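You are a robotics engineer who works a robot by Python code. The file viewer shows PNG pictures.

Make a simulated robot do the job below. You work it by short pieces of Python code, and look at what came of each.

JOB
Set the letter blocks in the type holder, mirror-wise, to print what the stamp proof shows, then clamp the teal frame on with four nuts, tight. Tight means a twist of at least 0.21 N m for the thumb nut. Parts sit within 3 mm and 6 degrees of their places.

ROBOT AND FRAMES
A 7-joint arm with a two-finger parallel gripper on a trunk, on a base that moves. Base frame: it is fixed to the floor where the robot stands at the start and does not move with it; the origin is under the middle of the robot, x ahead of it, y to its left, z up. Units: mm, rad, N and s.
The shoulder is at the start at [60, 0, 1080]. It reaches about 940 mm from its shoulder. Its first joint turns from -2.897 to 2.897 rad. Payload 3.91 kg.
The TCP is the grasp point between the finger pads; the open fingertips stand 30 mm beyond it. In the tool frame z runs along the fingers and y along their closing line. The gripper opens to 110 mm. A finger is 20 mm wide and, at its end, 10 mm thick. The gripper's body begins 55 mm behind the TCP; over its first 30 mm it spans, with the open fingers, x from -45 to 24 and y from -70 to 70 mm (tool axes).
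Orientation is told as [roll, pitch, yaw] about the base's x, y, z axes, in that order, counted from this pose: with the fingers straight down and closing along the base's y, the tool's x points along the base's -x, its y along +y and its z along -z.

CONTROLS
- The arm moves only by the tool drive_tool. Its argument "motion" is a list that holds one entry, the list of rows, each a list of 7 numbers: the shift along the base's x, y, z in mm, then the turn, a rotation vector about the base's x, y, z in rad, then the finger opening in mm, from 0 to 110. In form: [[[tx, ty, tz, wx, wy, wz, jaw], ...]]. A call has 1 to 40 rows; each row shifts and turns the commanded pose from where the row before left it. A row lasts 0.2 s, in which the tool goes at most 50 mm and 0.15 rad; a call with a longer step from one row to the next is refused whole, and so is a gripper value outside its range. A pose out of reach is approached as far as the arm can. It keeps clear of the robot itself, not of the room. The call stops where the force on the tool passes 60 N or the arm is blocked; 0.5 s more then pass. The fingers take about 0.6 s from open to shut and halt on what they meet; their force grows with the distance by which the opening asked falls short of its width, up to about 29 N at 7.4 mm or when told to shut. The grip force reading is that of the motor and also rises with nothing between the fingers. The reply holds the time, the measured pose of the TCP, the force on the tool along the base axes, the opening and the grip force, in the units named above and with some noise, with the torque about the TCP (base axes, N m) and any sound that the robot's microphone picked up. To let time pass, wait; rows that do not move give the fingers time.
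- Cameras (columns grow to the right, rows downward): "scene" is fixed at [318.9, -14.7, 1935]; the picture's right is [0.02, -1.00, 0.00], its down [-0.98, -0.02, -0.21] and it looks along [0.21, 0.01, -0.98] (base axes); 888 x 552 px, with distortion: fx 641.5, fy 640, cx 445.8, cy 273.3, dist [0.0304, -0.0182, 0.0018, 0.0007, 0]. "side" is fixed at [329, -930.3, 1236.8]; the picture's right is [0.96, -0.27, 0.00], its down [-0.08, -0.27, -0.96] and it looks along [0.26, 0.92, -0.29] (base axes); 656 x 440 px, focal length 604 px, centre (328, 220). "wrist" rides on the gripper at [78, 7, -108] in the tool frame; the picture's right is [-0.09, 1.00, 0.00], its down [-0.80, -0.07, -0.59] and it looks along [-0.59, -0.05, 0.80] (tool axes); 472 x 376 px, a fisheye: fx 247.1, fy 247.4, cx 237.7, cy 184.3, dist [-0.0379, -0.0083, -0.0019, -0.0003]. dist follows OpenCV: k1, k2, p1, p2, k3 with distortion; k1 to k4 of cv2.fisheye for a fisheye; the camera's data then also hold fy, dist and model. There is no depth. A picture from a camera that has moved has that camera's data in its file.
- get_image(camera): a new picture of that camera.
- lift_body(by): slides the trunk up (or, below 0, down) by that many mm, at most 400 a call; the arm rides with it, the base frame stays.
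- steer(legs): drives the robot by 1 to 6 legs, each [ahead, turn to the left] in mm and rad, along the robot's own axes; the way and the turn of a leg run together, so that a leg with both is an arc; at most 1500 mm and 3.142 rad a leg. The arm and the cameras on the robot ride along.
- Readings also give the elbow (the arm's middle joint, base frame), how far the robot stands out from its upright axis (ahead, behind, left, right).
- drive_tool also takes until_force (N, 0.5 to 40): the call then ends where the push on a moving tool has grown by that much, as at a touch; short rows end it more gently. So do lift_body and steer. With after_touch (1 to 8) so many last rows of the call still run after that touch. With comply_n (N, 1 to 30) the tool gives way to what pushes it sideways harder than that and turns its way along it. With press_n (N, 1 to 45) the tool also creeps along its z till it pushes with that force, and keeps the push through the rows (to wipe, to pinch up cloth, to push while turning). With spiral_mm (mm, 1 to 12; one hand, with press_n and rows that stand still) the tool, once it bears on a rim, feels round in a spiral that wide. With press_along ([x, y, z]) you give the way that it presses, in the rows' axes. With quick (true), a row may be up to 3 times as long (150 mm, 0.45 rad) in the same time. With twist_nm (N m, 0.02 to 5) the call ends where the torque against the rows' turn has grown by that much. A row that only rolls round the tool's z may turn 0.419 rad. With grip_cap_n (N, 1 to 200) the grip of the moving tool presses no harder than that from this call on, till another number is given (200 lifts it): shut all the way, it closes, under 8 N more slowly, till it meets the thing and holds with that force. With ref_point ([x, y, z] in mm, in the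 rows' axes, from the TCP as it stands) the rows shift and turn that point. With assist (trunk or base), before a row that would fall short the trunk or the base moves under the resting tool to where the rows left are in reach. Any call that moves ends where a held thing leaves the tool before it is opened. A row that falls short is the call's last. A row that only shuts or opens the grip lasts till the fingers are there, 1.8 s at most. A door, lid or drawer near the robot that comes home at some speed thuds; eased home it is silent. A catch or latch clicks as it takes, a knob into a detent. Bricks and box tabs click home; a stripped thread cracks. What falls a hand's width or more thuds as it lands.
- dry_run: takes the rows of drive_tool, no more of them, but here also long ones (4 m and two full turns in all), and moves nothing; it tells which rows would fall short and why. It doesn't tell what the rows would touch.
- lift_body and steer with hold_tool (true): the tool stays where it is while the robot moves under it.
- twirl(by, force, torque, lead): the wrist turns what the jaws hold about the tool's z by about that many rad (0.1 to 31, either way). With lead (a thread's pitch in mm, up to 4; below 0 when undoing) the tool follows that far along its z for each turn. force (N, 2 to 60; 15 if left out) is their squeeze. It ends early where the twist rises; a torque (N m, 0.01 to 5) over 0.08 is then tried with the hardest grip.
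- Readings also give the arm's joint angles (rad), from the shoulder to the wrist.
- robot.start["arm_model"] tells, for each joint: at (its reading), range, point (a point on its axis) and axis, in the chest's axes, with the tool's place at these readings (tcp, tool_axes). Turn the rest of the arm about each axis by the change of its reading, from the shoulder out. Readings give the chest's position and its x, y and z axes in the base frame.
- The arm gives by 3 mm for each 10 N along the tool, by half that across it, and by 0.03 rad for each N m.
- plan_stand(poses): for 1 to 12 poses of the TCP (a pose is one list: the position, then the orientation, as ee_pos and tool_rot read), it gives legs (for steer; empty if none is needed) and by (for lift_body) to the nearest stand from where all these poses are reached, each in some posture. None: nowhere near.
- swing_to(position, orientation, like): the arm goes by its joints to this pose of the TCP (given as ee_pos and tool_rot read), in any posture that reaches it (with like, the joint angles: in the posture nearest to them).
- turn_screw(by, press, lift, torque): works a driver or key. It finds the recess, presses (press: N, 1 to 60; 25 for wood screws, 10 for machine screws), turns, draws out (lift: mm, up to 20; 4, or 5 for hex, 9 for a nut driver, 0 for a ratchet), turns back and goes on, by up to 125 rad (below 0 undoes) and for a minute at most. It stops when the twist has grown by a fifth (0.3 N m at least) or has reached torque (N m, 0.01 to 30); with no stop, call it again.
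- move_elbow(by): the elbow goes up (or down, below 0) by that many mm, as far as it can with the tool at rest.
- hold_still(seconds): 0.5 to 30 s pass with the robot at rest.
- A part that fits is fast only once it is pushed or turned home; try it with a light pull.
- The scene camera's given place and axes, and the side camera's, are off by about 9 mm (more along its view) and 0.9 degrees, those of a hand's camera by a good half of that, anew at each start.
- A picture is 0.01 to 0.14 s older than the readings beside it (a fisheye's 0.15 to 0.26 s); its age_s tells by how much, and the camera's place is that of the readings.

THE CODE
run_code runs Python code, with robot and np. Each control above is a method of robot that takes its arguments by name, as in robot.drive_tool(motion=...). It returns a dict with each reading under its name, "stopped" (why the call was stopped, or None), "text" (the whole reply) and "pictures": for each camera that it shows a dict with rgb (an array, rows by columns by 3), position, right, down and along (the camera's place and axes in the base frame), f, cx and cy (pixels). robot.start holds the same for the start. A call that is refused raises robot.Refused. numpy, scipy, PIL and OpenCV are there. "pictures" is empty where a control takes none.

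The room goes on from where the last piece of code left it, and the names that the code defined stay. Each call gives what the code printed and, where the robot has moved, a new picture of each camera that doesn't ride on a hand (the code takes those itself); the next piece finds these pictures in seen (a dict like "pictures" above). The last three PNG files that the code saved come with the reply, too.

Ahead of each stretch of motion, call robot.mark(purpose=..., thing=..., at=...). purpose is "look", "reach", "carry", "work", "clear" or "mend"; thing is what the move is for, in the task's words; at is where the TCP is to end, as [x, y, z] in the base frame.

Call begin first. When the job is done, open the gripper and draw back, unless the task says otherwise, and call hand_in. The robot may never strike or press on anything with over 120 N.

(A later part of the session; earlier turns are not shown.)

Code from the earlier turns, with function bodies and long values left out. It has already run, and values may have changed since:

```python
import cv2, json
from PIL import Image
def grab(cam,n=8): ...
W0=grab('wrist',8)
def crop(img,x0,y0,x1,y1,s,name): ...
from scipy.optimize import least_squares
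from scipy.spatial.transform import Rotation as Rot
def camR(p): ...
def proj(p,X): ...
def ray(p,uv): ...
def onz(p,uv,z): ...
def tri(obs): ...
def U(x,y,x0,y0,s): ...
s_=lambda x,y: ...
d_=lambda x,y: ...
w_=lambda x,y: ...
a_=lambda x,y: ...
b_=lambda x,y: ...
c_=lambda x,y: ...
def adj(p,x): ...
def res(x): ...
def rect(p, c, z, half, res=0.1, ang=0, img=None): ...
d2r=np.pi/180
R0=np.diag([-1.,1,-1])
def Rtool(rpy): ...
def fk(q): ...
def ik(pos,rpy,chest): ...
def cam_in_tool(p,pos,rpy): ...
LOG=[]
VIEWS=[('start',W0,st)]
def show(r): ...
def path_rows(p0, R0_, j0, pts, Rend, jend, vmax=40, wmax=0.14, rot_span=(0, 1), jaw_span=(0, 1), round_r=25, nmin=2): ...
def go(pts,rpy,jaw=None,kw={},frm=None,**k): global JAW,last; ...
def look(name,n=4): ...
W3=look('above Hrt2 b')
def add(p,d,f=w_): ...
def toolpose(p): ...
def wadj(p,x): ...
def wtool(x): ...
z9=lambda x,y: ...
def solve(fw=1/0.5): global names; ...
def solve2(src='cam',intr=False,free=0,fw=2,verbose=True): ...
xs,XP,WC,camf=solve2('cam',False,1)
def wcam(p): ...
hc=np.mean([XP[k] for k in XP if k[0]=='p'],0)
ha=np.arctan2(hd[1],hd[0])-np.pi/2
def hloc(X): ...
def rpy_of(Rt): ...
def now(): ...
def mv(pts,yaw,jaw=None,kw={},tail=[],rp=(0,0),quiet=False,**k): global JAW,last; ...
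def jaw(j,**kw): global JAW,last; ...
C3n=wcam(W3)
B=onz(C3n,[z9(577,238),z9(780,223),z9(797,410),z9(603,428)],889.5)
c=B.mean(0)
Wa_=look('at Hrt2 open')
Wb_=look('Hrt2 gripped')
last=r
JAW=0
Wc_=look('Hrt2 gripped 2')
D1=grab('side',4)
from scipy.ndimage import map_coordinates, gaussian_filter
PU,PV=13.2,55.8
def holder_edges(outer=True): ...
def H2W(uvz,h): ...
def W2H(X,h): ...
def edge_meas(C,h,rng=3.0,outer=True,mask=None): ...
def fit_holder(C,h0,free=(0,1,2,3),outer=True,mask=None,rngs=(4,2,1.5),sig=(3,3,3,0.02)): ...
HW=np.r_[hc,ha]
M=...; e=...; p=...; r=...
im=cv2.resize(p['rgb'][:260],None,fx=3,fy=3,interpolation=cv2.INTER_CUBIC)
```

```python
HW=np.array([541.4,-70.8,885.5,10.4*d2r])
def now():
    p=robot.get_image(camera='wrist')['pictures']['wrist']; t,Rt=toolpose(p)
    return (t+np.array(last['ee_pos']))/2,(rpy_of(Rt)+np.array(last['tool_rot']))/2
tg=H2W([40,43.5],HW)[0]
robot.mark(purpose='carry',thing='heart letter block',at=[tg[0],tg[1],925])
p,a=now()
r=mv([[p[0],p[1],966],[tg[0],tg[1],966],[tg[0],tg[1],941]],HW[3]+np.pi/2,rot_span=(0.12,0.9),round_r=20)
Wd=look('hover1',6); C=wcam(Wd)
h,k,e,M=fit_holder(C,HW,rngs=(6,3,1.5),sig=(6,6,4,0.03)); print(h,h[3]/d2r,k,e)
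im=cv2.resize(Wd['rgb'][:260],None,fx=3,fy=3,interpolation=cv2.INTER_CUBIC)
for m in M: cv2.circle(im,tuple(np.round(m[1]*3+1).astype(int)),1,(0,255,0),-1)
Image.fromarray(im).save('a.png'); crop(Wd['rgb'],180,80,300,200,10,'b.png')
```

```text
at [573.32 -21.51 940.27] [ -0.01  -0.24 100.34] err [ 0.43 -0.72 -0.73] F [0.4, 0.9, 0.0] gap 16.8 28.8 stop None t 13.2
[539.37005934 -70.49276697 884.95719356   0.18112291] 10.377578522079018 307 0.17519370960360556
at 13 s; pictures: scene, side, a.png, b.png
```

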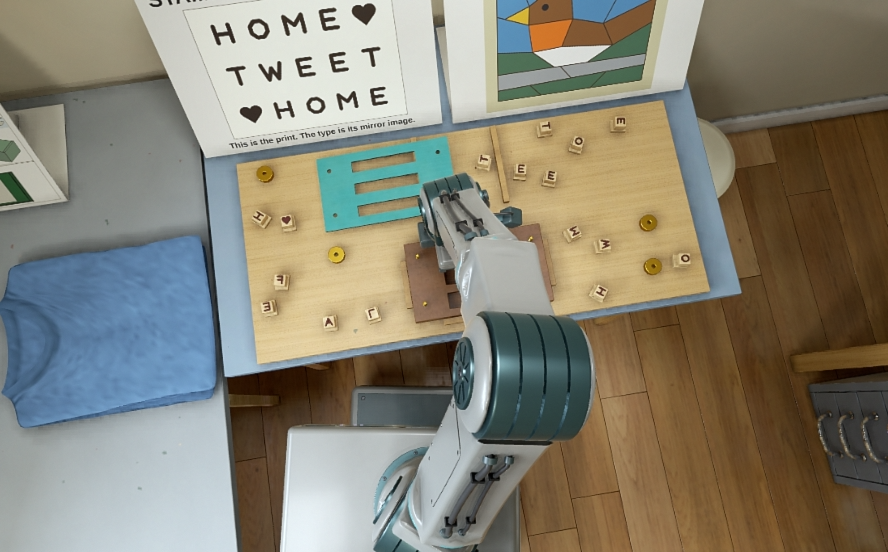

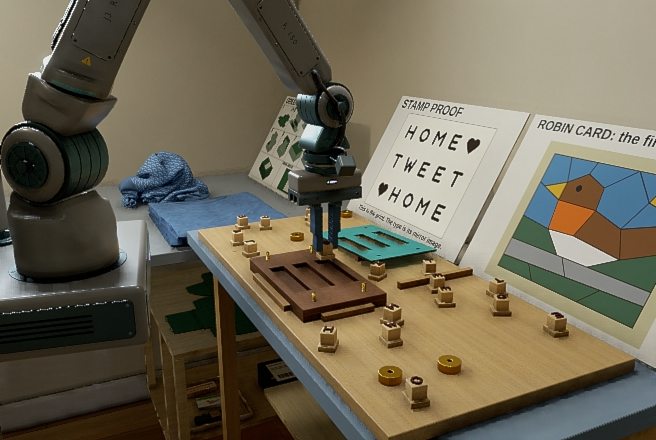

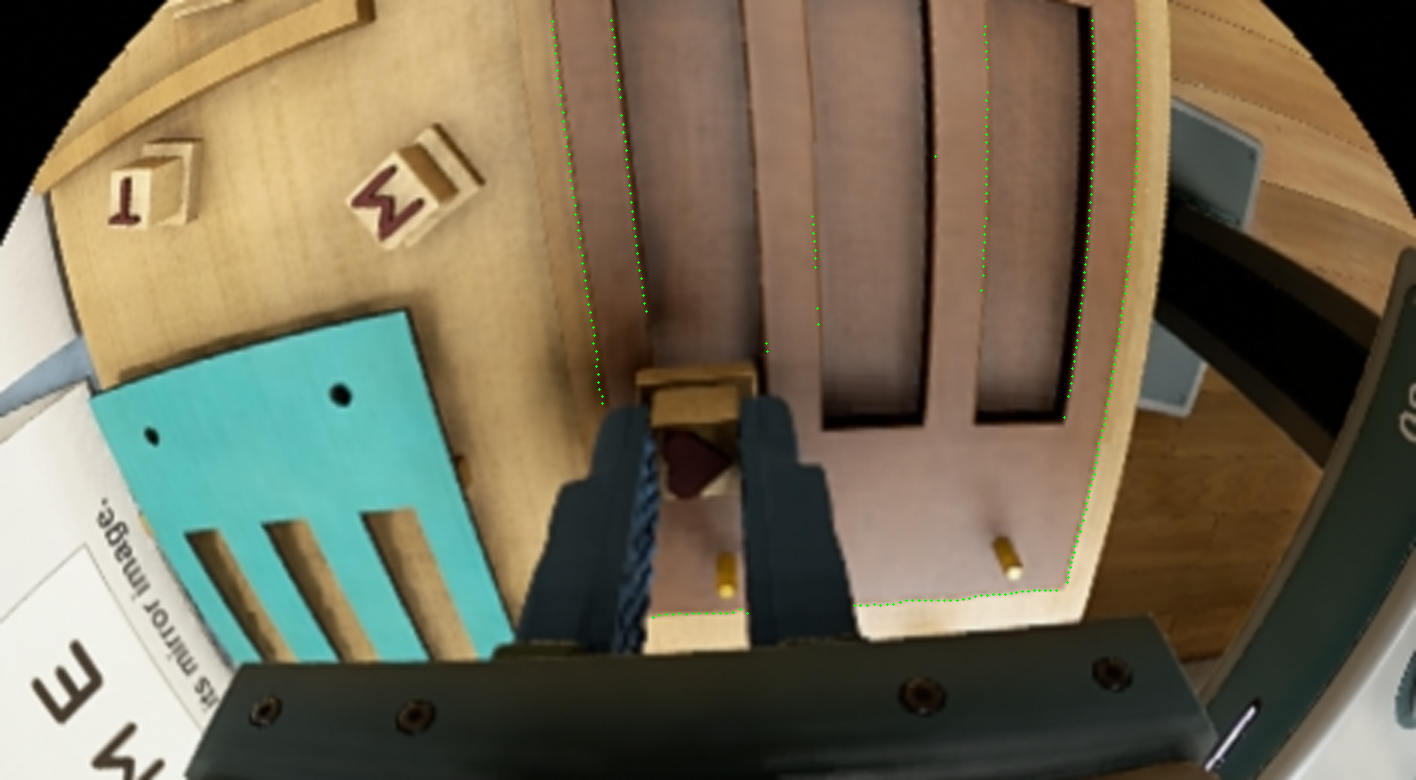

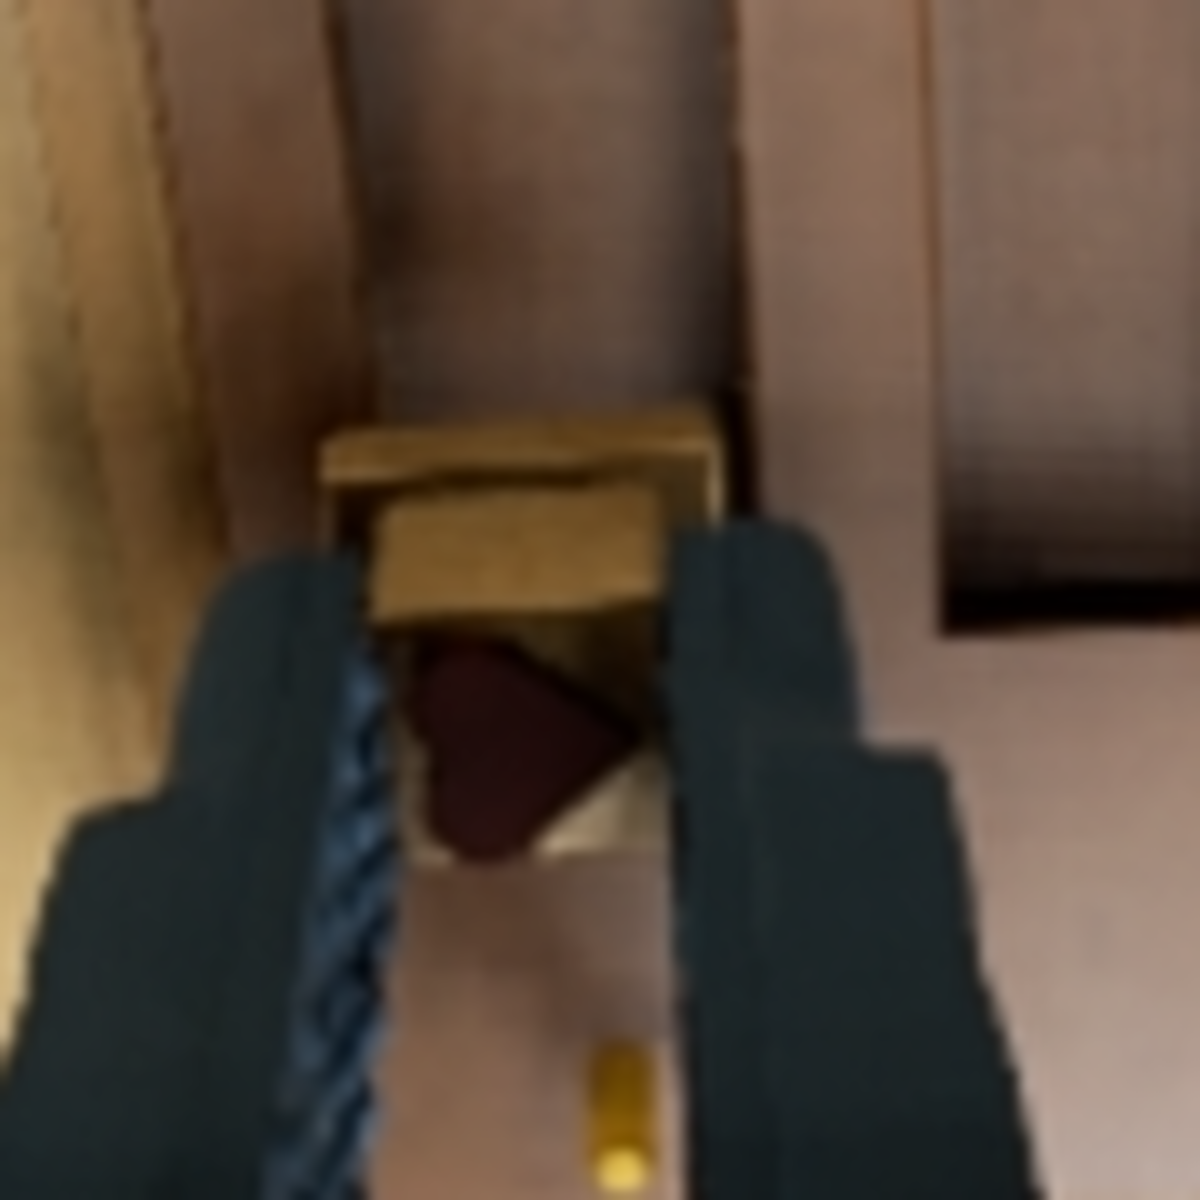

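```python
def edge_meas(C,h,rng=3.0,outer=True,mask=None):
    img=C['f32']; g=img.sum(2); R_,G_,B_=img[...,0],img[...,1],img[...,2]
    red=(R_>B_*1.02)&(R_>G_*1.0); hold=(R_>G_*1.1)&((G_-B_)<1.1*(R_-G_))
    out=[]; t=np.arange(-rng-1,rng+1.01,0.1); ch=W2H(C['position'],h)[0]
    for ei,(a,b,n,kind) in enumerate(holder_edges(outer)):
        a,b,n=map(np.array,(a,b,n)); L=np.linalg.norm(b-a)
        if kind=='o' and (ch[:2]-a)@n<0: continue
        pts=a+np.outer(np.linspace(0,1,int(L/2)+1),b-a)
        uv=proj(C,H2W(pts,h)); tg=proj(C,H2W(pts+(b-a)/L*0.1,h))-uv; nn=proj(C,H2W(pts+n*0.1,h))-uv
        N=np.stack([-tg[:,1],tg[:,0]],1); N/=np.linalg.norm(N,axis=1,keepdims=True); N*=np.sign((N*nn).sum(1))[:,None]
        for P_,q,Nn in zip(pts,uv,N):
            if not(6<q[0]<465 and 4<q[1]<215) or np.hypot(q[0]-237.7,q[1]-184.3)>252: continue
            xs_=q[0]+t*Nn[0]; ys_=q[1]+t*Nn[1]; ii=(np.round(ys_).astype(int).clip(0,375),np.round(xs_).astype(int).clip(0,471))
            if not red[ii][:len(t)//2].all(): continue
            if mask is not None and mask[ii].any(): continue
            if kind=='p' and not(hold[ii][:5].all()): continue
            if kind=='o' and not(hold[ii][-5:].all()): continue
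            pr=map_coordinates(g,[ys_,xs_],order=1); d=-(pr[10:]-pr[:-10]); tt=t[5:-5]
            k=np.argmax(d)
            if k<3 or k>len(d)-4 or d[k]<0.05*pr[0]: continue
            if kind=='p' and pr[k+5:].max()>pr[:k+1].max()*1.15: continue
            w=np.clip(d-0.6*d[k],0,None)*(abs(tt-tt[k])<1.3); out.append((P_,q+Nn*(w@tt/w.sum()),Nn,ei))
    return out
GM=np.zeros((376,472),np.uint8); cv2.fillPoly(GM,[np.array([[209,117],[255,114],[268,132],[279,153],[290,215],[168,220],[184,158],[198,134],[209,132]])],1); GM=GM>0
h,k,e,M=fit_holder(C,HW,rngs=(6,3,2),sig=(6,6,4,0.03),mask=GM); print(h,h[3]/d2r,k,e)
def edge_report(C,h,M):
    o={}
    for P_,q,N,ei in M:
        d=W2H(onz(C,q,h[2]),h)[0][:2]-P_; o.setdefault(ei,[]).append(d@np.array(holder_edges()[ei][2]))
    print({k:(len(v),round(float(np.median(v)),2)) for k,v in o.items()})
edge_report(C,h,M)
z10=lambda x,y:U(x,y,180,80,10)
obs=np.array([z10(335,432),z10(712,405),z10(322,481),z10(722,453),z10(385,500),z10(655,483),z10(372,622),z10(662,600),z10(410,865)])
def bpts(x,fx=10.8,fy=12.6,bx=8.7,by=8.5,hf=7,hb=24):
    L=np.array([[fx,-fy,0],[fx,fy,0],[fx,-fy,-hf],[fx,fy,-hf],[bx,-by,-hf],[bx,by,-hf],[bx,-by,-hb],[bx,by,-hb],[-bx,-by,-hb]]); return L+x[:3]
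s=least_squares(lambda x:np.r_[(proj(WC,bpts(x,hf=x[3],hb=x[4],bx=x[5],fy=x[6]))-obs).ravel()/0.3,(x[6]-12.6)/0.2],[0,0,46,7,24,8.7,12.6]); print(s.x.round(2),(s.fun*0.3).round(1))
t,Rt=toolpose(Wd); print('block bottom in holder frame',W2H(t+Rt@s.x[:3],h).round(2),'tcp',W2H(t,h).round(2))
im=cv2.resize(Wd['rgb'][:260],None,fx=3,fy=3,interpolation=cv2.INTER_CUBIC)
for m in M: cv2.circle(im,tuple(np.round(m[1]*3+1).astype(int)),1,(0,255,0),-1)
Image.fromarray(im).save('a.png')
```

```text
[539.29456647 -70.35561688 884.82901114   0.18088836] 10.364139429755529 465 0.291235420714338
{0: (38, -0.02), 1: (38, -0.93), 4: (47, -0.74), 5: (50, -0.3), 6: (12, -0.01), 8: (51, -0.92), 9: (54, 0.03), 10: (12, 0.03), 12: (46, -0.01), 13: (85, -0.11), 14: (32, -0.03)}
[ 0.3   0.13 45.8   7.78 23.97  8.76 12.69] [-0.1  0.   0.2 -0.1  0.1 -0.1 -0.3 -0.2  0.6  0.3  0.   0.1 -0.  -0.2 -0.1 -0.1 -0.4  0.2  0.1]
block bottom in holder frame [[42.   42.34 10.11]] tcp [[42.16 42.44 55.91]]
at 13 s; pictures: a.png
```

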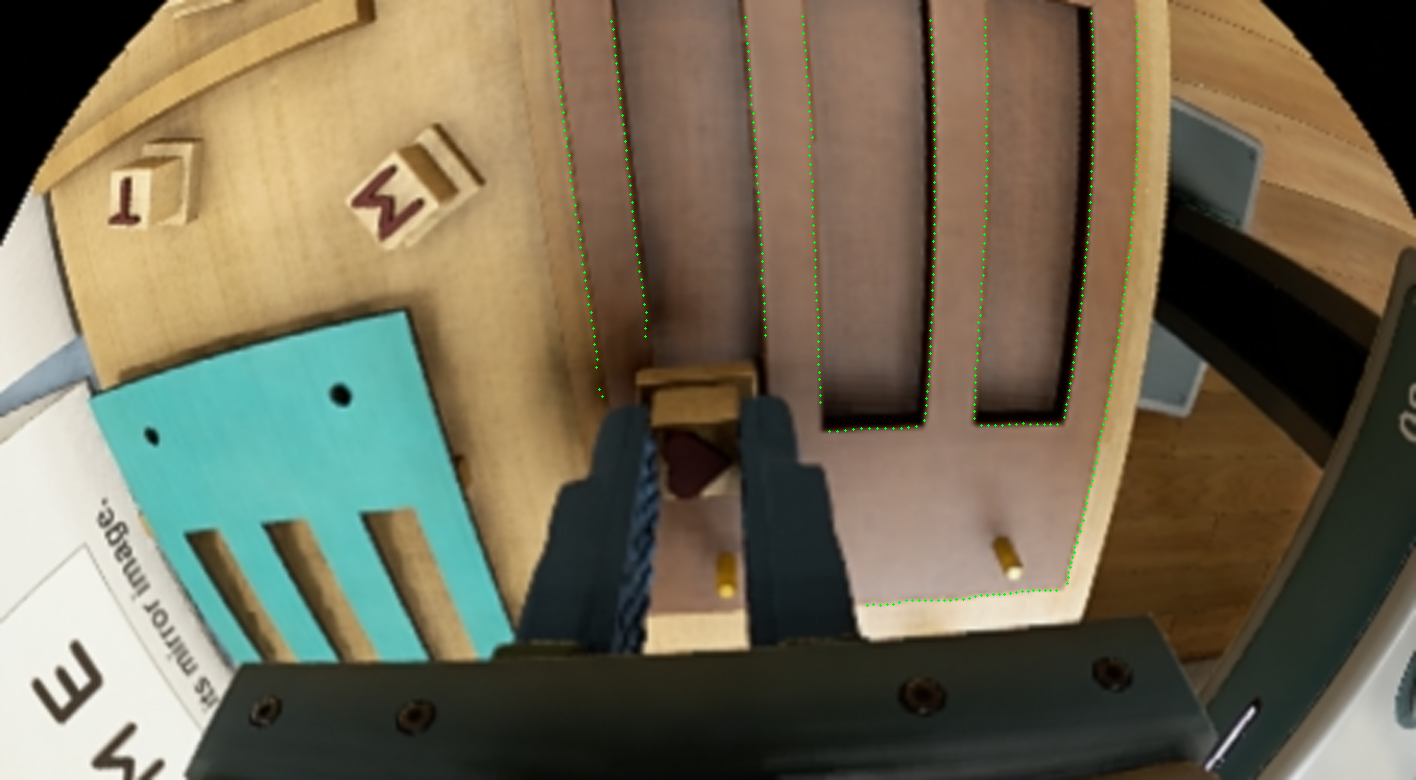

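```python
PU=13.6
def rel(h,duvz,yaw=0,n=None,jawv=None,kw={},lead=None,tail=[],quiet=False):
    # rows given in the holder's axes
    global last,JAW
    c,s=np.cos(h[3]),np.sin(h[3]); rows=[]
    for d in duvz:
        j=d[4] if len(d)>4 else JAW
        rows.append([float(c*d[0]-s*d[1]),float(s*d[0]+c*d[1]),float(d[2]),0,0,float(d[3]) if len(d)>3 else 0,float(j)]); JAW=j
    r=robot.drive_tool(motion=[rows],**kw); last=r; t,a=now()
    F=np.array(r['contact_force']); 
    print('  tcp(uvz)',W2H(t,HW)[0].round(2),(a/d2r).round(2),'Fuvz',np.round([c*F[0]+s*F[1],-s*F[0]+c*F[1],F[2]],1),'gap',r['finger_gap'],'stop',r['stopped'],'t',r['clock'])
    for l in r['text'].split('\n'):
        if 'sound' in l or 'heard' in l or 'short' in l: print('   ',l)
    return r
def where(name,blk,h0=None,n=5,mask=None,rngs=(5,2.5,1.8)):
    W=look(name,n); C=wcam(W)
    h,k,e,M=fit_holder(C,HW if h0 is None else h0,rngs=rngs,sig=(6,6,4,0.03),mask=GM if mask is None else mask)
    t,Rt=toolpose(W); b=W2H(t+Rt@blk,h)[0]; dy=(rpy_of(Rt)[2]-h[3]+np.pi/4)%(np.pi/2)-np.pi/4
    print('  holder',h[:3].round(2),round(h[3]/d2r,2),k,round(e,2),'block uvz',b.round(2),'yaw',round(dy/d2r,2))
    return b,dy,h,W,M
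blk=s.x[:3].copy()
b,dy,h,W,M=where('hover1b',blk,h); edge_report(wcam(W),h,M)
d=np.array([40,43,2])-b
r=rel(h,[[d[0]*.6,d[1]*.6,d[2]*.4,-dy],[d[0]*.4,d[1]*.4,d[2]*.4],[0,0,d[2]*.2]])
b,dy,h,W,M=where('hover1c',blk,h)
crop(W['rgb'],180,80,300,200,10,'b.png')
```

```text
holder [539.19 -70.01 884.32] 10.42 469 0.3 block uvz [42.08 41.94 10.62] yaw -0.06
{0: (39, 0.3), 1: (38, -0.52), 4: (47, -0.26), 5: (51, -0.01), 6: (12, 0.05), 8: (51, -0.37), 9: (54, 0.19), 10: (12, 0.09), 12: (48, -0.15), 13: (85, -0.34), 14: (32, -0.17)}
  tcp(uvz) [37.48 45.05 46.32] [ -0.04  -0.3  100.2 ] Fuvz [-0.5  0.2 -0.8] gap 16.8 stop None t 14.1
  holder [537.47 -69.3  883.88] 10.43 448 0.32 block uvz [40.46 43.58  1.96] yaw -0.24
at 14 s; pictures: scene, side, b.png
```

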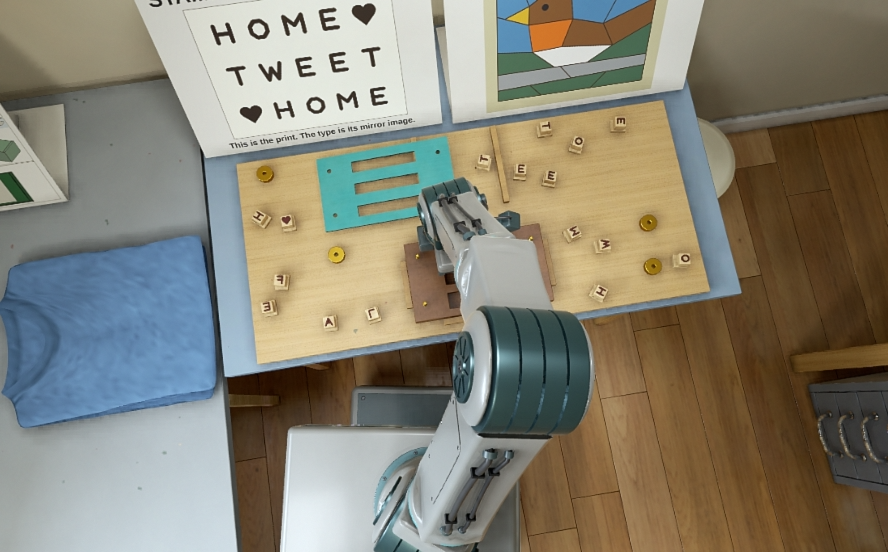

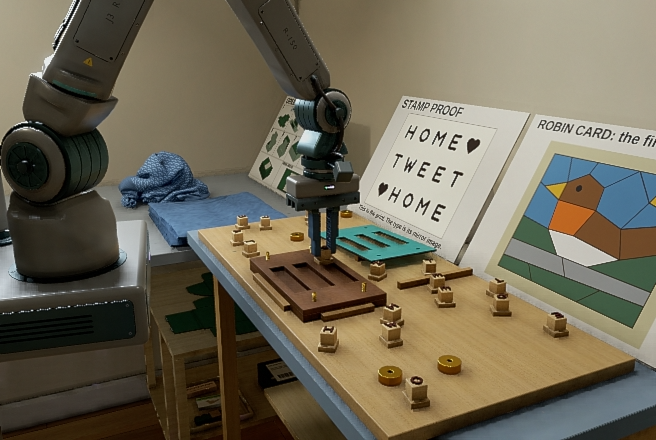

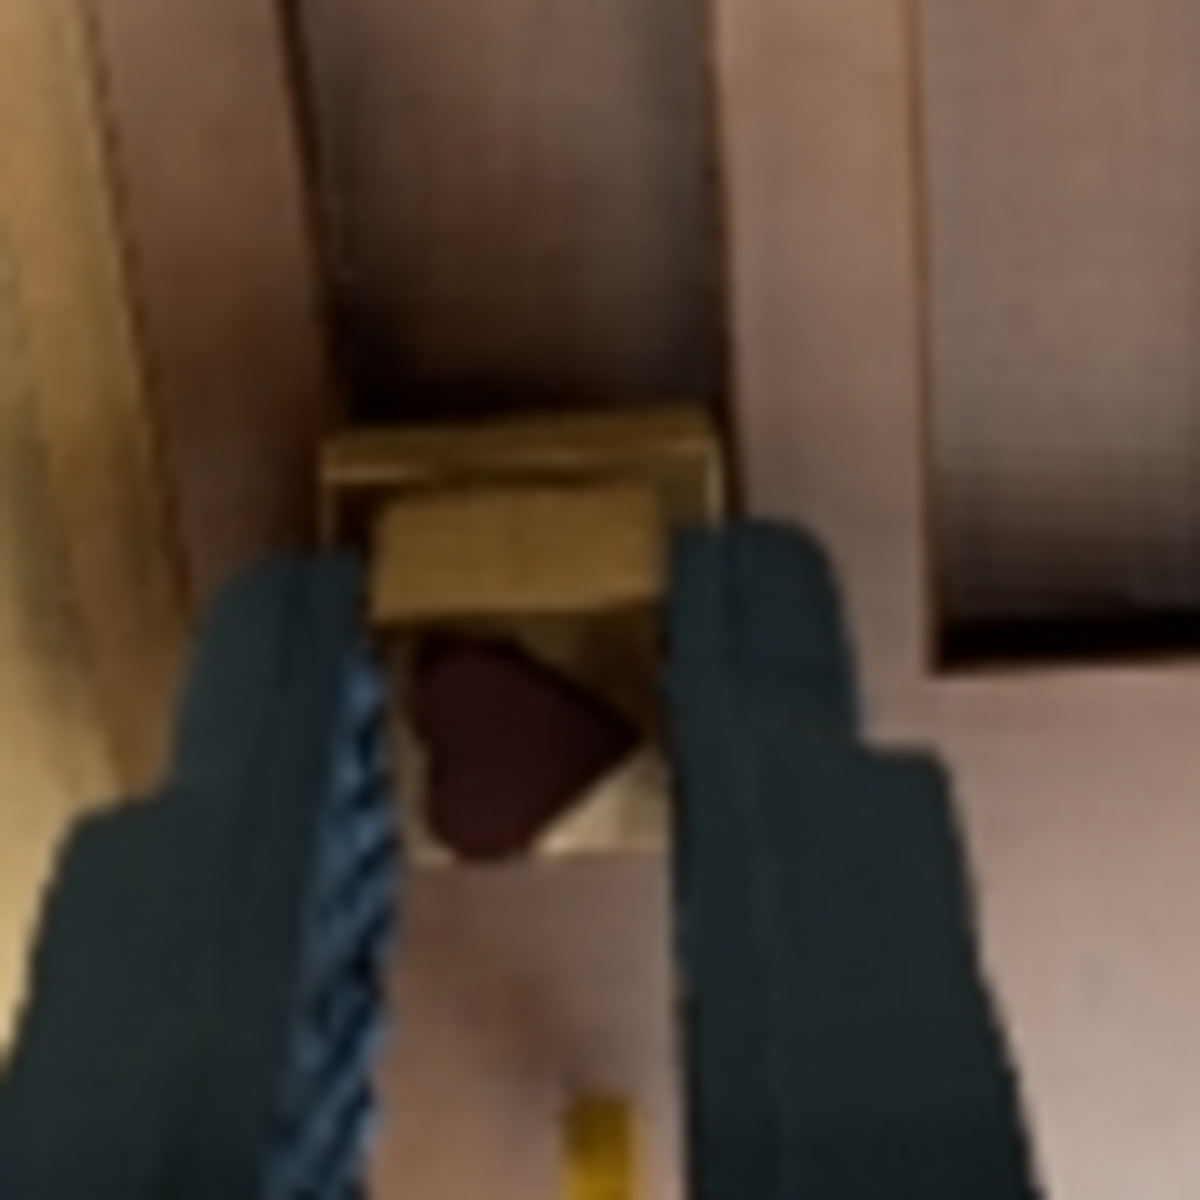

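```python
r=rel(h,[[-0.75,-0.4,-0.3,-dy],[0,0,-1.5],[0,0,-2.5],[0,0,-2.5],[0,0,-1.5],[0,0,-1.2],[0,0,-1.0],[0,0,-1.0],[0,0,-1.0]],kw=dict(until_force=3))
print(r['text'])
b,dy,h,W,M=where('down1',blk,h); edge_report(wcam(W),h,M)
crop(W['rgb'],180,80,300,200,10,'b.png')
```

```text
tcp(uvz) [38.32 43.68 41.29] [ -0.29  -0.35 100.3 ] Fuvz [ 0.4 -0.6 -0.4] gap 16.8 stop stopped in row 5: the force on the tool changed by as much as was asked; the commanded pose now lies on the row's line, as far along as the tool got t 15.7
clock: 15.7
ee_pos: [571.9, -21.0, 926.1]
tool_rot: [-0.006, -0.005, 1.75]
contact_force: [0.5, -0.5, -0.4]
ft_torque: [-0.03, 0.0, -0.01]
finger_gap: 16.8
grip_force: 28.6
joint angles: [0.508, 0.45, 0.525, 2.213, -0.408, 0.567, -1.429]
elbow: [359.2, -78.5, 1407.6]
joints allow a turn about the tool's z of: [5.934, -2.269]
trunk travel left (down, up): [-524.0, 86.0]
robot x, y, heading: [115.6, 0.6, -0.002]
stands out: [512.0, 250.0, 258.0, 258.0]
chest position: [118.9, -0.3, 1078.5]
chest axes: [[1.0, 0.0, -0.0001], [0.0, 1.0, 0.0], [0.0001, 0.0, 1.0]]
stopped in row 5: the force on the tool changed by as much as was asked; the commanded pose now lies on the row's line, as far along as the tool got
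  holder [539.8  -69.96 885.77] 10.63 417 0.38 block uvz [39.3  42.63 -4.08] yaw -0.29
{0: (36, 0.39), 1: (34, -0.47), 4: (41, -0.52), 5: (50, 0.03), 6: (10, 0.08), 8: (50, -0.28), 9: (53, 0.15), 10: (12, -0.1), 12: (45, -0.23), 13: (84, -0.47), 14: (2, 2.56)}
at 16 s; pictures: scene, side, b.png
```

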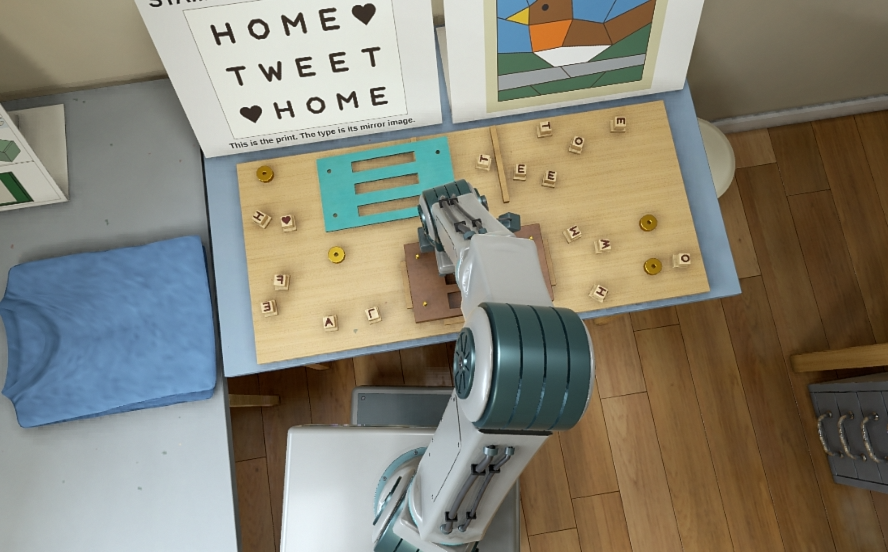

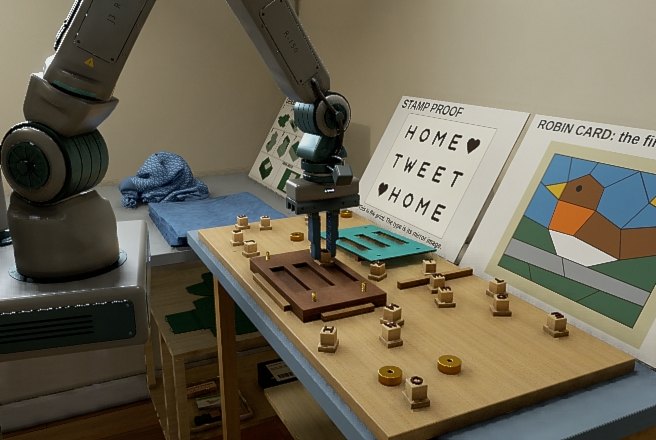

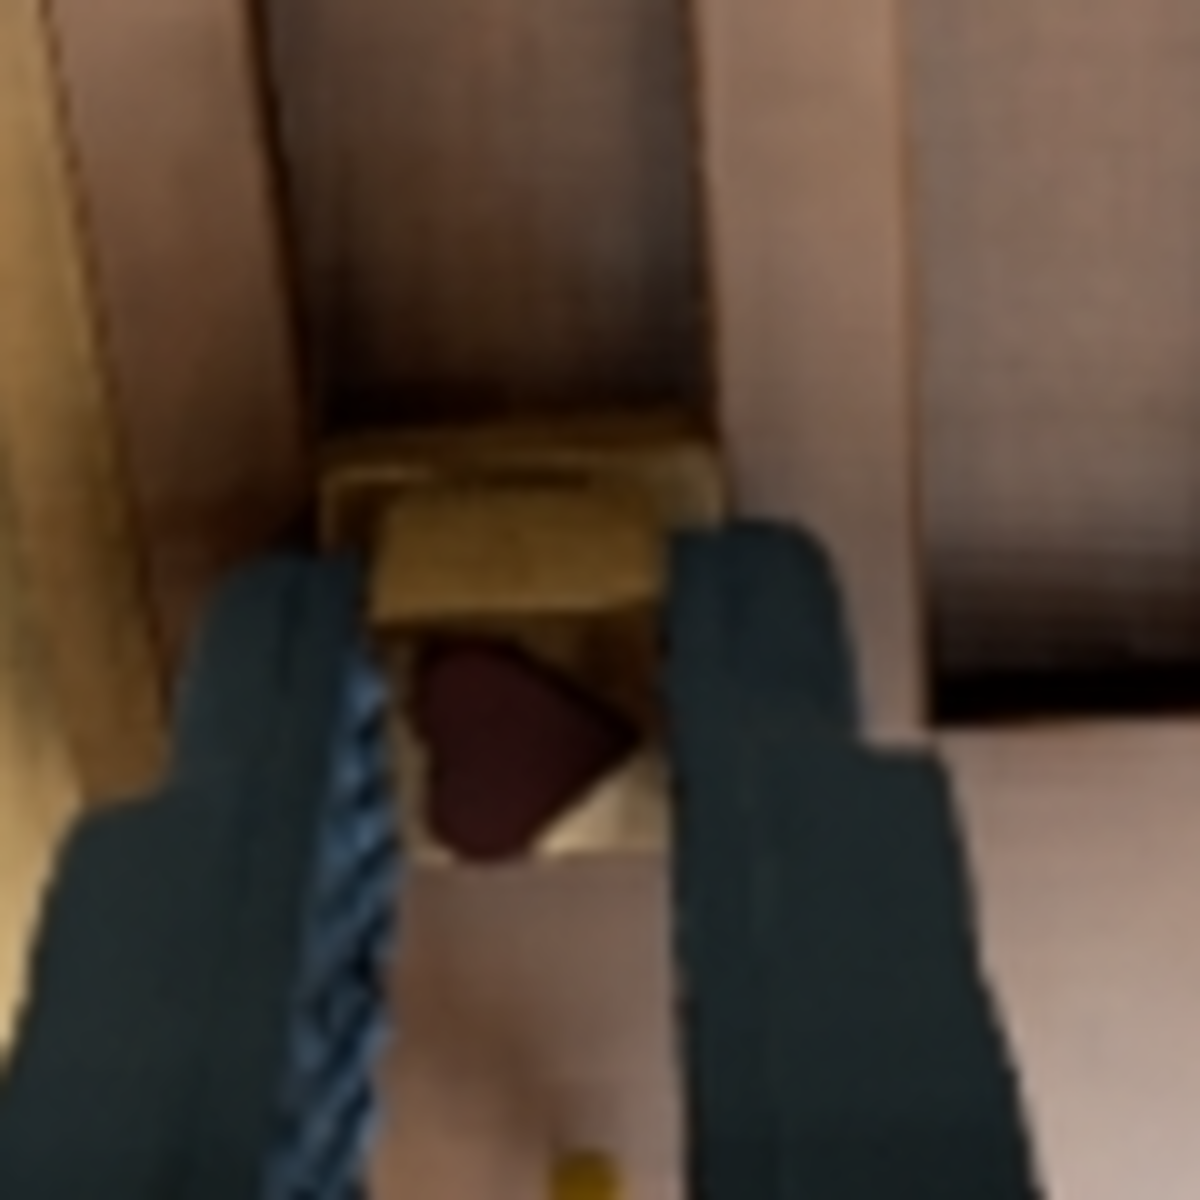

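```python
r=rel(h,[[0.2,1.2,0],[0.1,1.2,0],[0,0,-1.2],[0,0,0],[0,0,0],[0,0,0]])
print(r['text'])
b,dy,h,W,M=where('down1b',blk,h); edge_report(wcam(W),h,M)
crop(W['rgb'],180,80,300,200,10,'b.png')
```

```text
tcp(uvz) [37.93 45.12 40.18] [  0.19  -0.05 100.69] Fuvz [ 0.3 -3.1  1.9] gap 16.8 stop None t 16.9
clock: 16.9
ee_pos: [570.3, -19.6, 925.7]
tool_rot: [0.005, -0.001, 1.757]
contact_force: [0.9, -3.0, 1.9]
mean force: [0.08, -2.41, 1.32]
ft_torque: [-0.11, -0.01, -0.03]
finger_gap: 16.8
grip_force: 29.5
joint angles: [0.496, 0.454, 0.522, 2.208, -0.414, 0.574, -1.422]
elbow: [362.3, -76.8, 1407.1]
joints allow a turn about the tool's z of: [5.934, -2.269]
trunk travel left (down, up): [-524.0, 86.0]
robot x, y, heading: [115.6, 0.6, -0.002]
stands out: [512.0, 250.0, 258.0, 258.0]
chest position: [118.8, -0.5, 1078.6]
chest axes: [[1.0, -0.0003, 0.0], [0.0003, 1.0, 0.0002], [0.0, -0.0002, 1.0]]
  holder [540.08 -70.06 884.65] 10.73 422 0.34 block uvz [39.42 43.64 -4.79] yaw -0.03
{0: (37, 0.36), 1: (35, -0.5), 4: (42, -0.3), 5: (49, -0.02), 6: (10, 0.02), 8: (50, -0.3), 9: (53, 0.15), 10: (12, -0.07), 12: (45, -0.24), 13: (84, -0.35), 14: (5, 1.46)}
at 17 s; pictures: scene, side, b.png
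```

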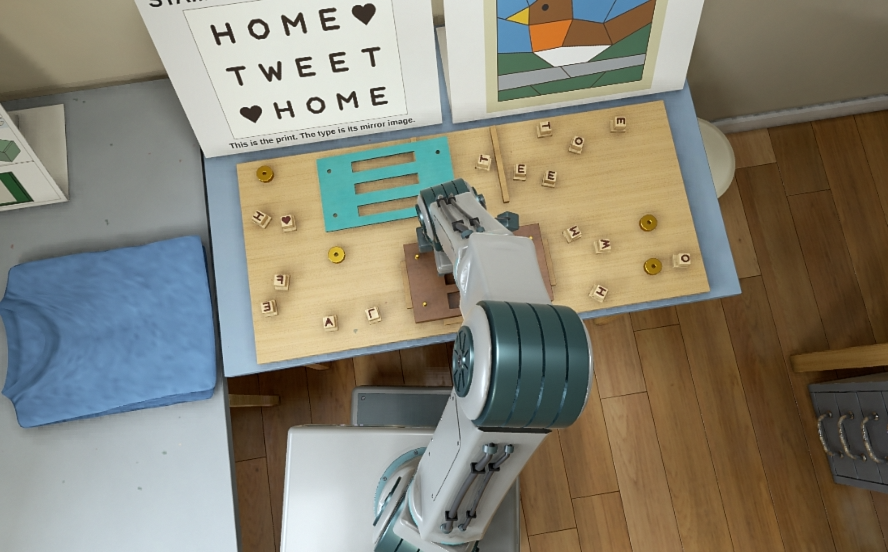

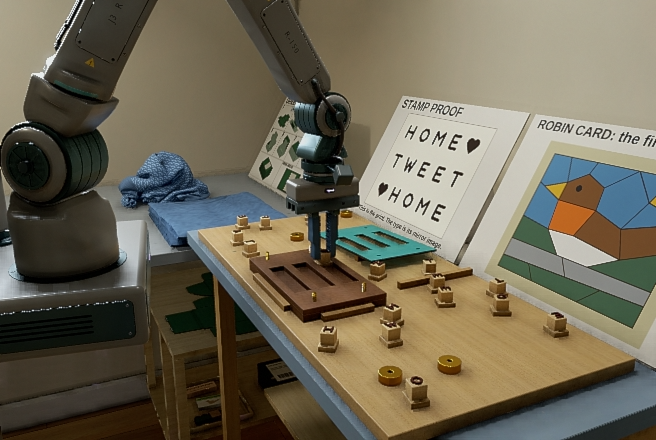

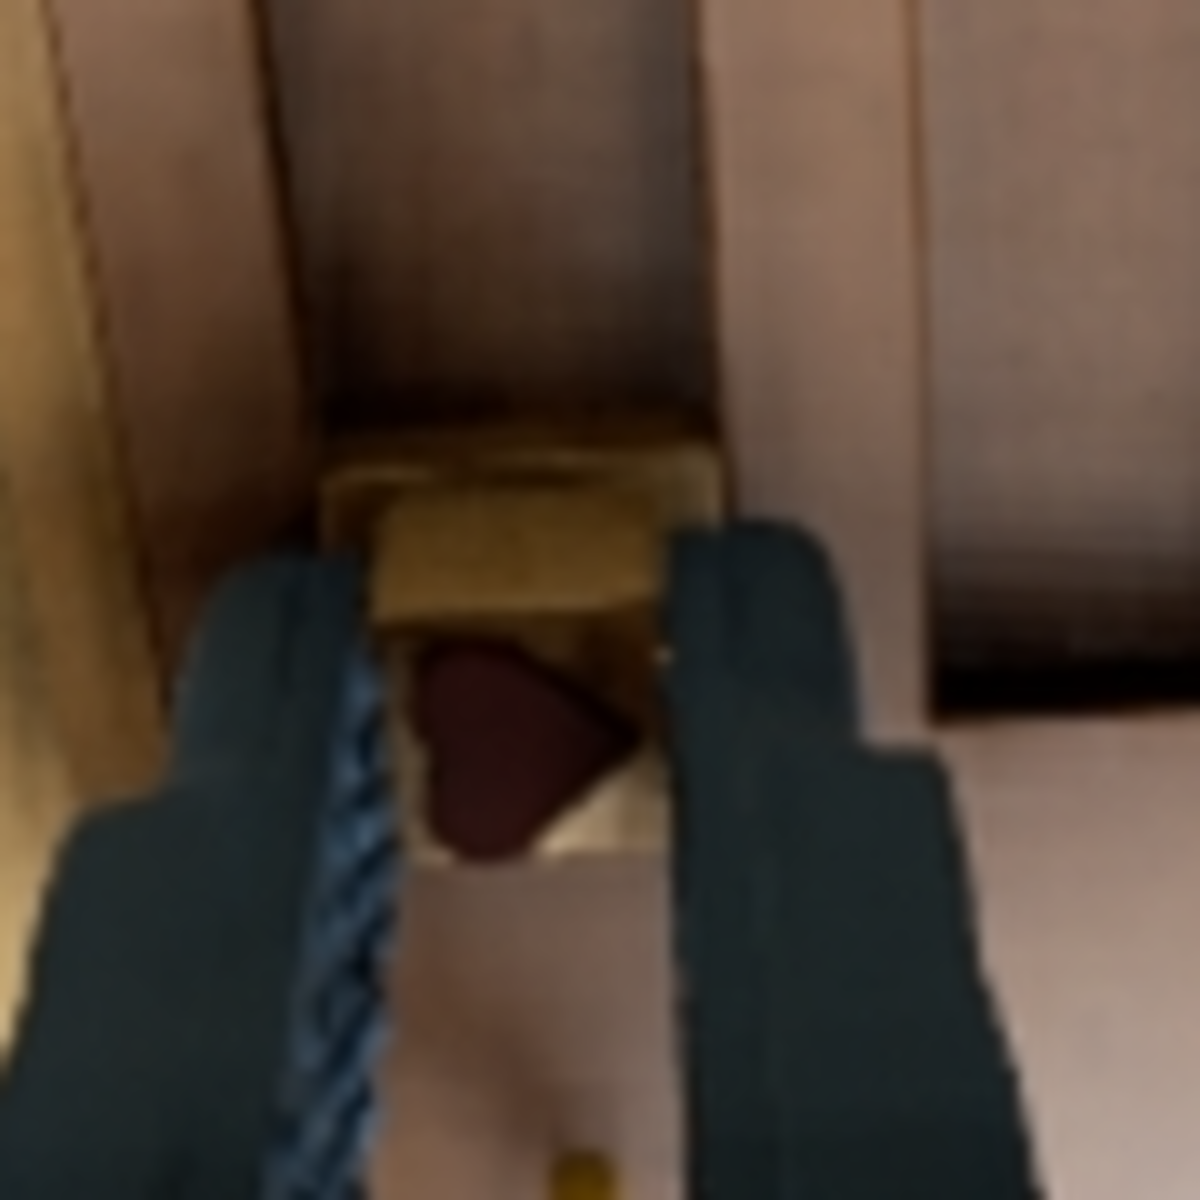

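```python
REF_B=W; ZG=910.5; ZH=946; ZC=968
def release(thing,back=(0,0),openj=30,rise=26):
    p,a=now(); robot.mark(purpose='clear',thing=thing,at=[p[0],p[1],p[2]+rise])
    rows=([[back[0],back[1],0.2]] if any(back) else [])+[[0,0,0,0,openj],[0,0,rise*0.3],[0,0,rise*0.45],[0,0,rise*0.25]]
    return rel(HW,rows)
def reach(name,yaw,thing,z=ZH,zc=ZC,jawv=32):
    c=XP[name]; robot.mark(purpose='reach',thing=thing,at=[c[0],c[1],ZG]); p,a=now()
    return mvy([[p[0],p[1],max(zc,p[2]+1)],[c[0],c[1],zc],[c[0],c[1],z]],yaw,jawv,rot_span=(0.03,0.93),round_r=30)
YAW=100.4*d2r
def mvy(pts,yaw,jaw=None,kw={},rp=(0,0),**k):
    # like mv, but the yaw is unwrapped, so turns over 180 degrees keep their way
    global last,JAW,YAW
    jaw=JAW if jaw is None else jaw
    p0,r0=now(); y0=YAW+((r0[2]-YAW+np.pi)%(2*np.pi)-np.pi)
    rows=path_rows(p0,None,JAW,pts,np.array([0,0,yaw-y0]),jaw,**k)
    fix=Rot.from_matrix(Rtool([rp[0],rp[1],r0[2]])@Rtool(r0).T).as_rotvec()
    if np.linalg.norm(fix)>0.004:
        n=max(1,int(np.ceil(np.linalg.norm(fix)/0.03)))
        for i in range(min(n,len(rows))):
            rows[i][3]+=fix[0]/n; rows[i][4]+=fix[1]/n
    r=robot.drive_tool(motion=[rows],**kw); last=r; JAW=jaw; YAW=yaw
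    t,a=now(); LOG.append((p0,pts[-1],yaw,t,a))
    print('at',t.round(2),(a/d2r).round(2),'err',(t-pts[-1]).round(2),'F',r['contact_force'],'gap',r['finger_gap'],'stop',r['stopped'],'t',r['clock'],'q',r['joint angles'])
    for l in r['text'].split('\n'):
        if 'sound' in l or 'heard' in l or 'short' in l: print('   ',l)
    return r
release('heart letter block',back=(0,-0.7))
Wr=look('released1')
reach('E1',103*d2r,'letter block E')
Wh=look('hover E1')
crop(Wr['rgb'],140,50,340,200,6,'a.png'); crop(Wh['rgb'],0,0,472,260,3,'b.png')
Image.fromarray(rect(wcam(Wh),XP['E1'],891.5,22,0.05,13*d2r)).save('c.png')
```

```text
tcp(uvz) [38.47 45.93 65.05] [  0.24  -0.04 100.58] Fuvz [ 0.2 -0.4 -0.1] gap 30.0 stop None t 18.6
at [472.83 269.61 948.62] [ -0.33  -0.22 103.02] err [-1.85 -0.23  2.62] F [0.3, 0.5, 0.0] gap 31.9 stop None t 21.3 q [-0.197, 0.431, 0.635, 2.183, -0.428, 0.642, -0.663]
at 21 s; pictures: scene, side, a.png, b.png, c.png
```

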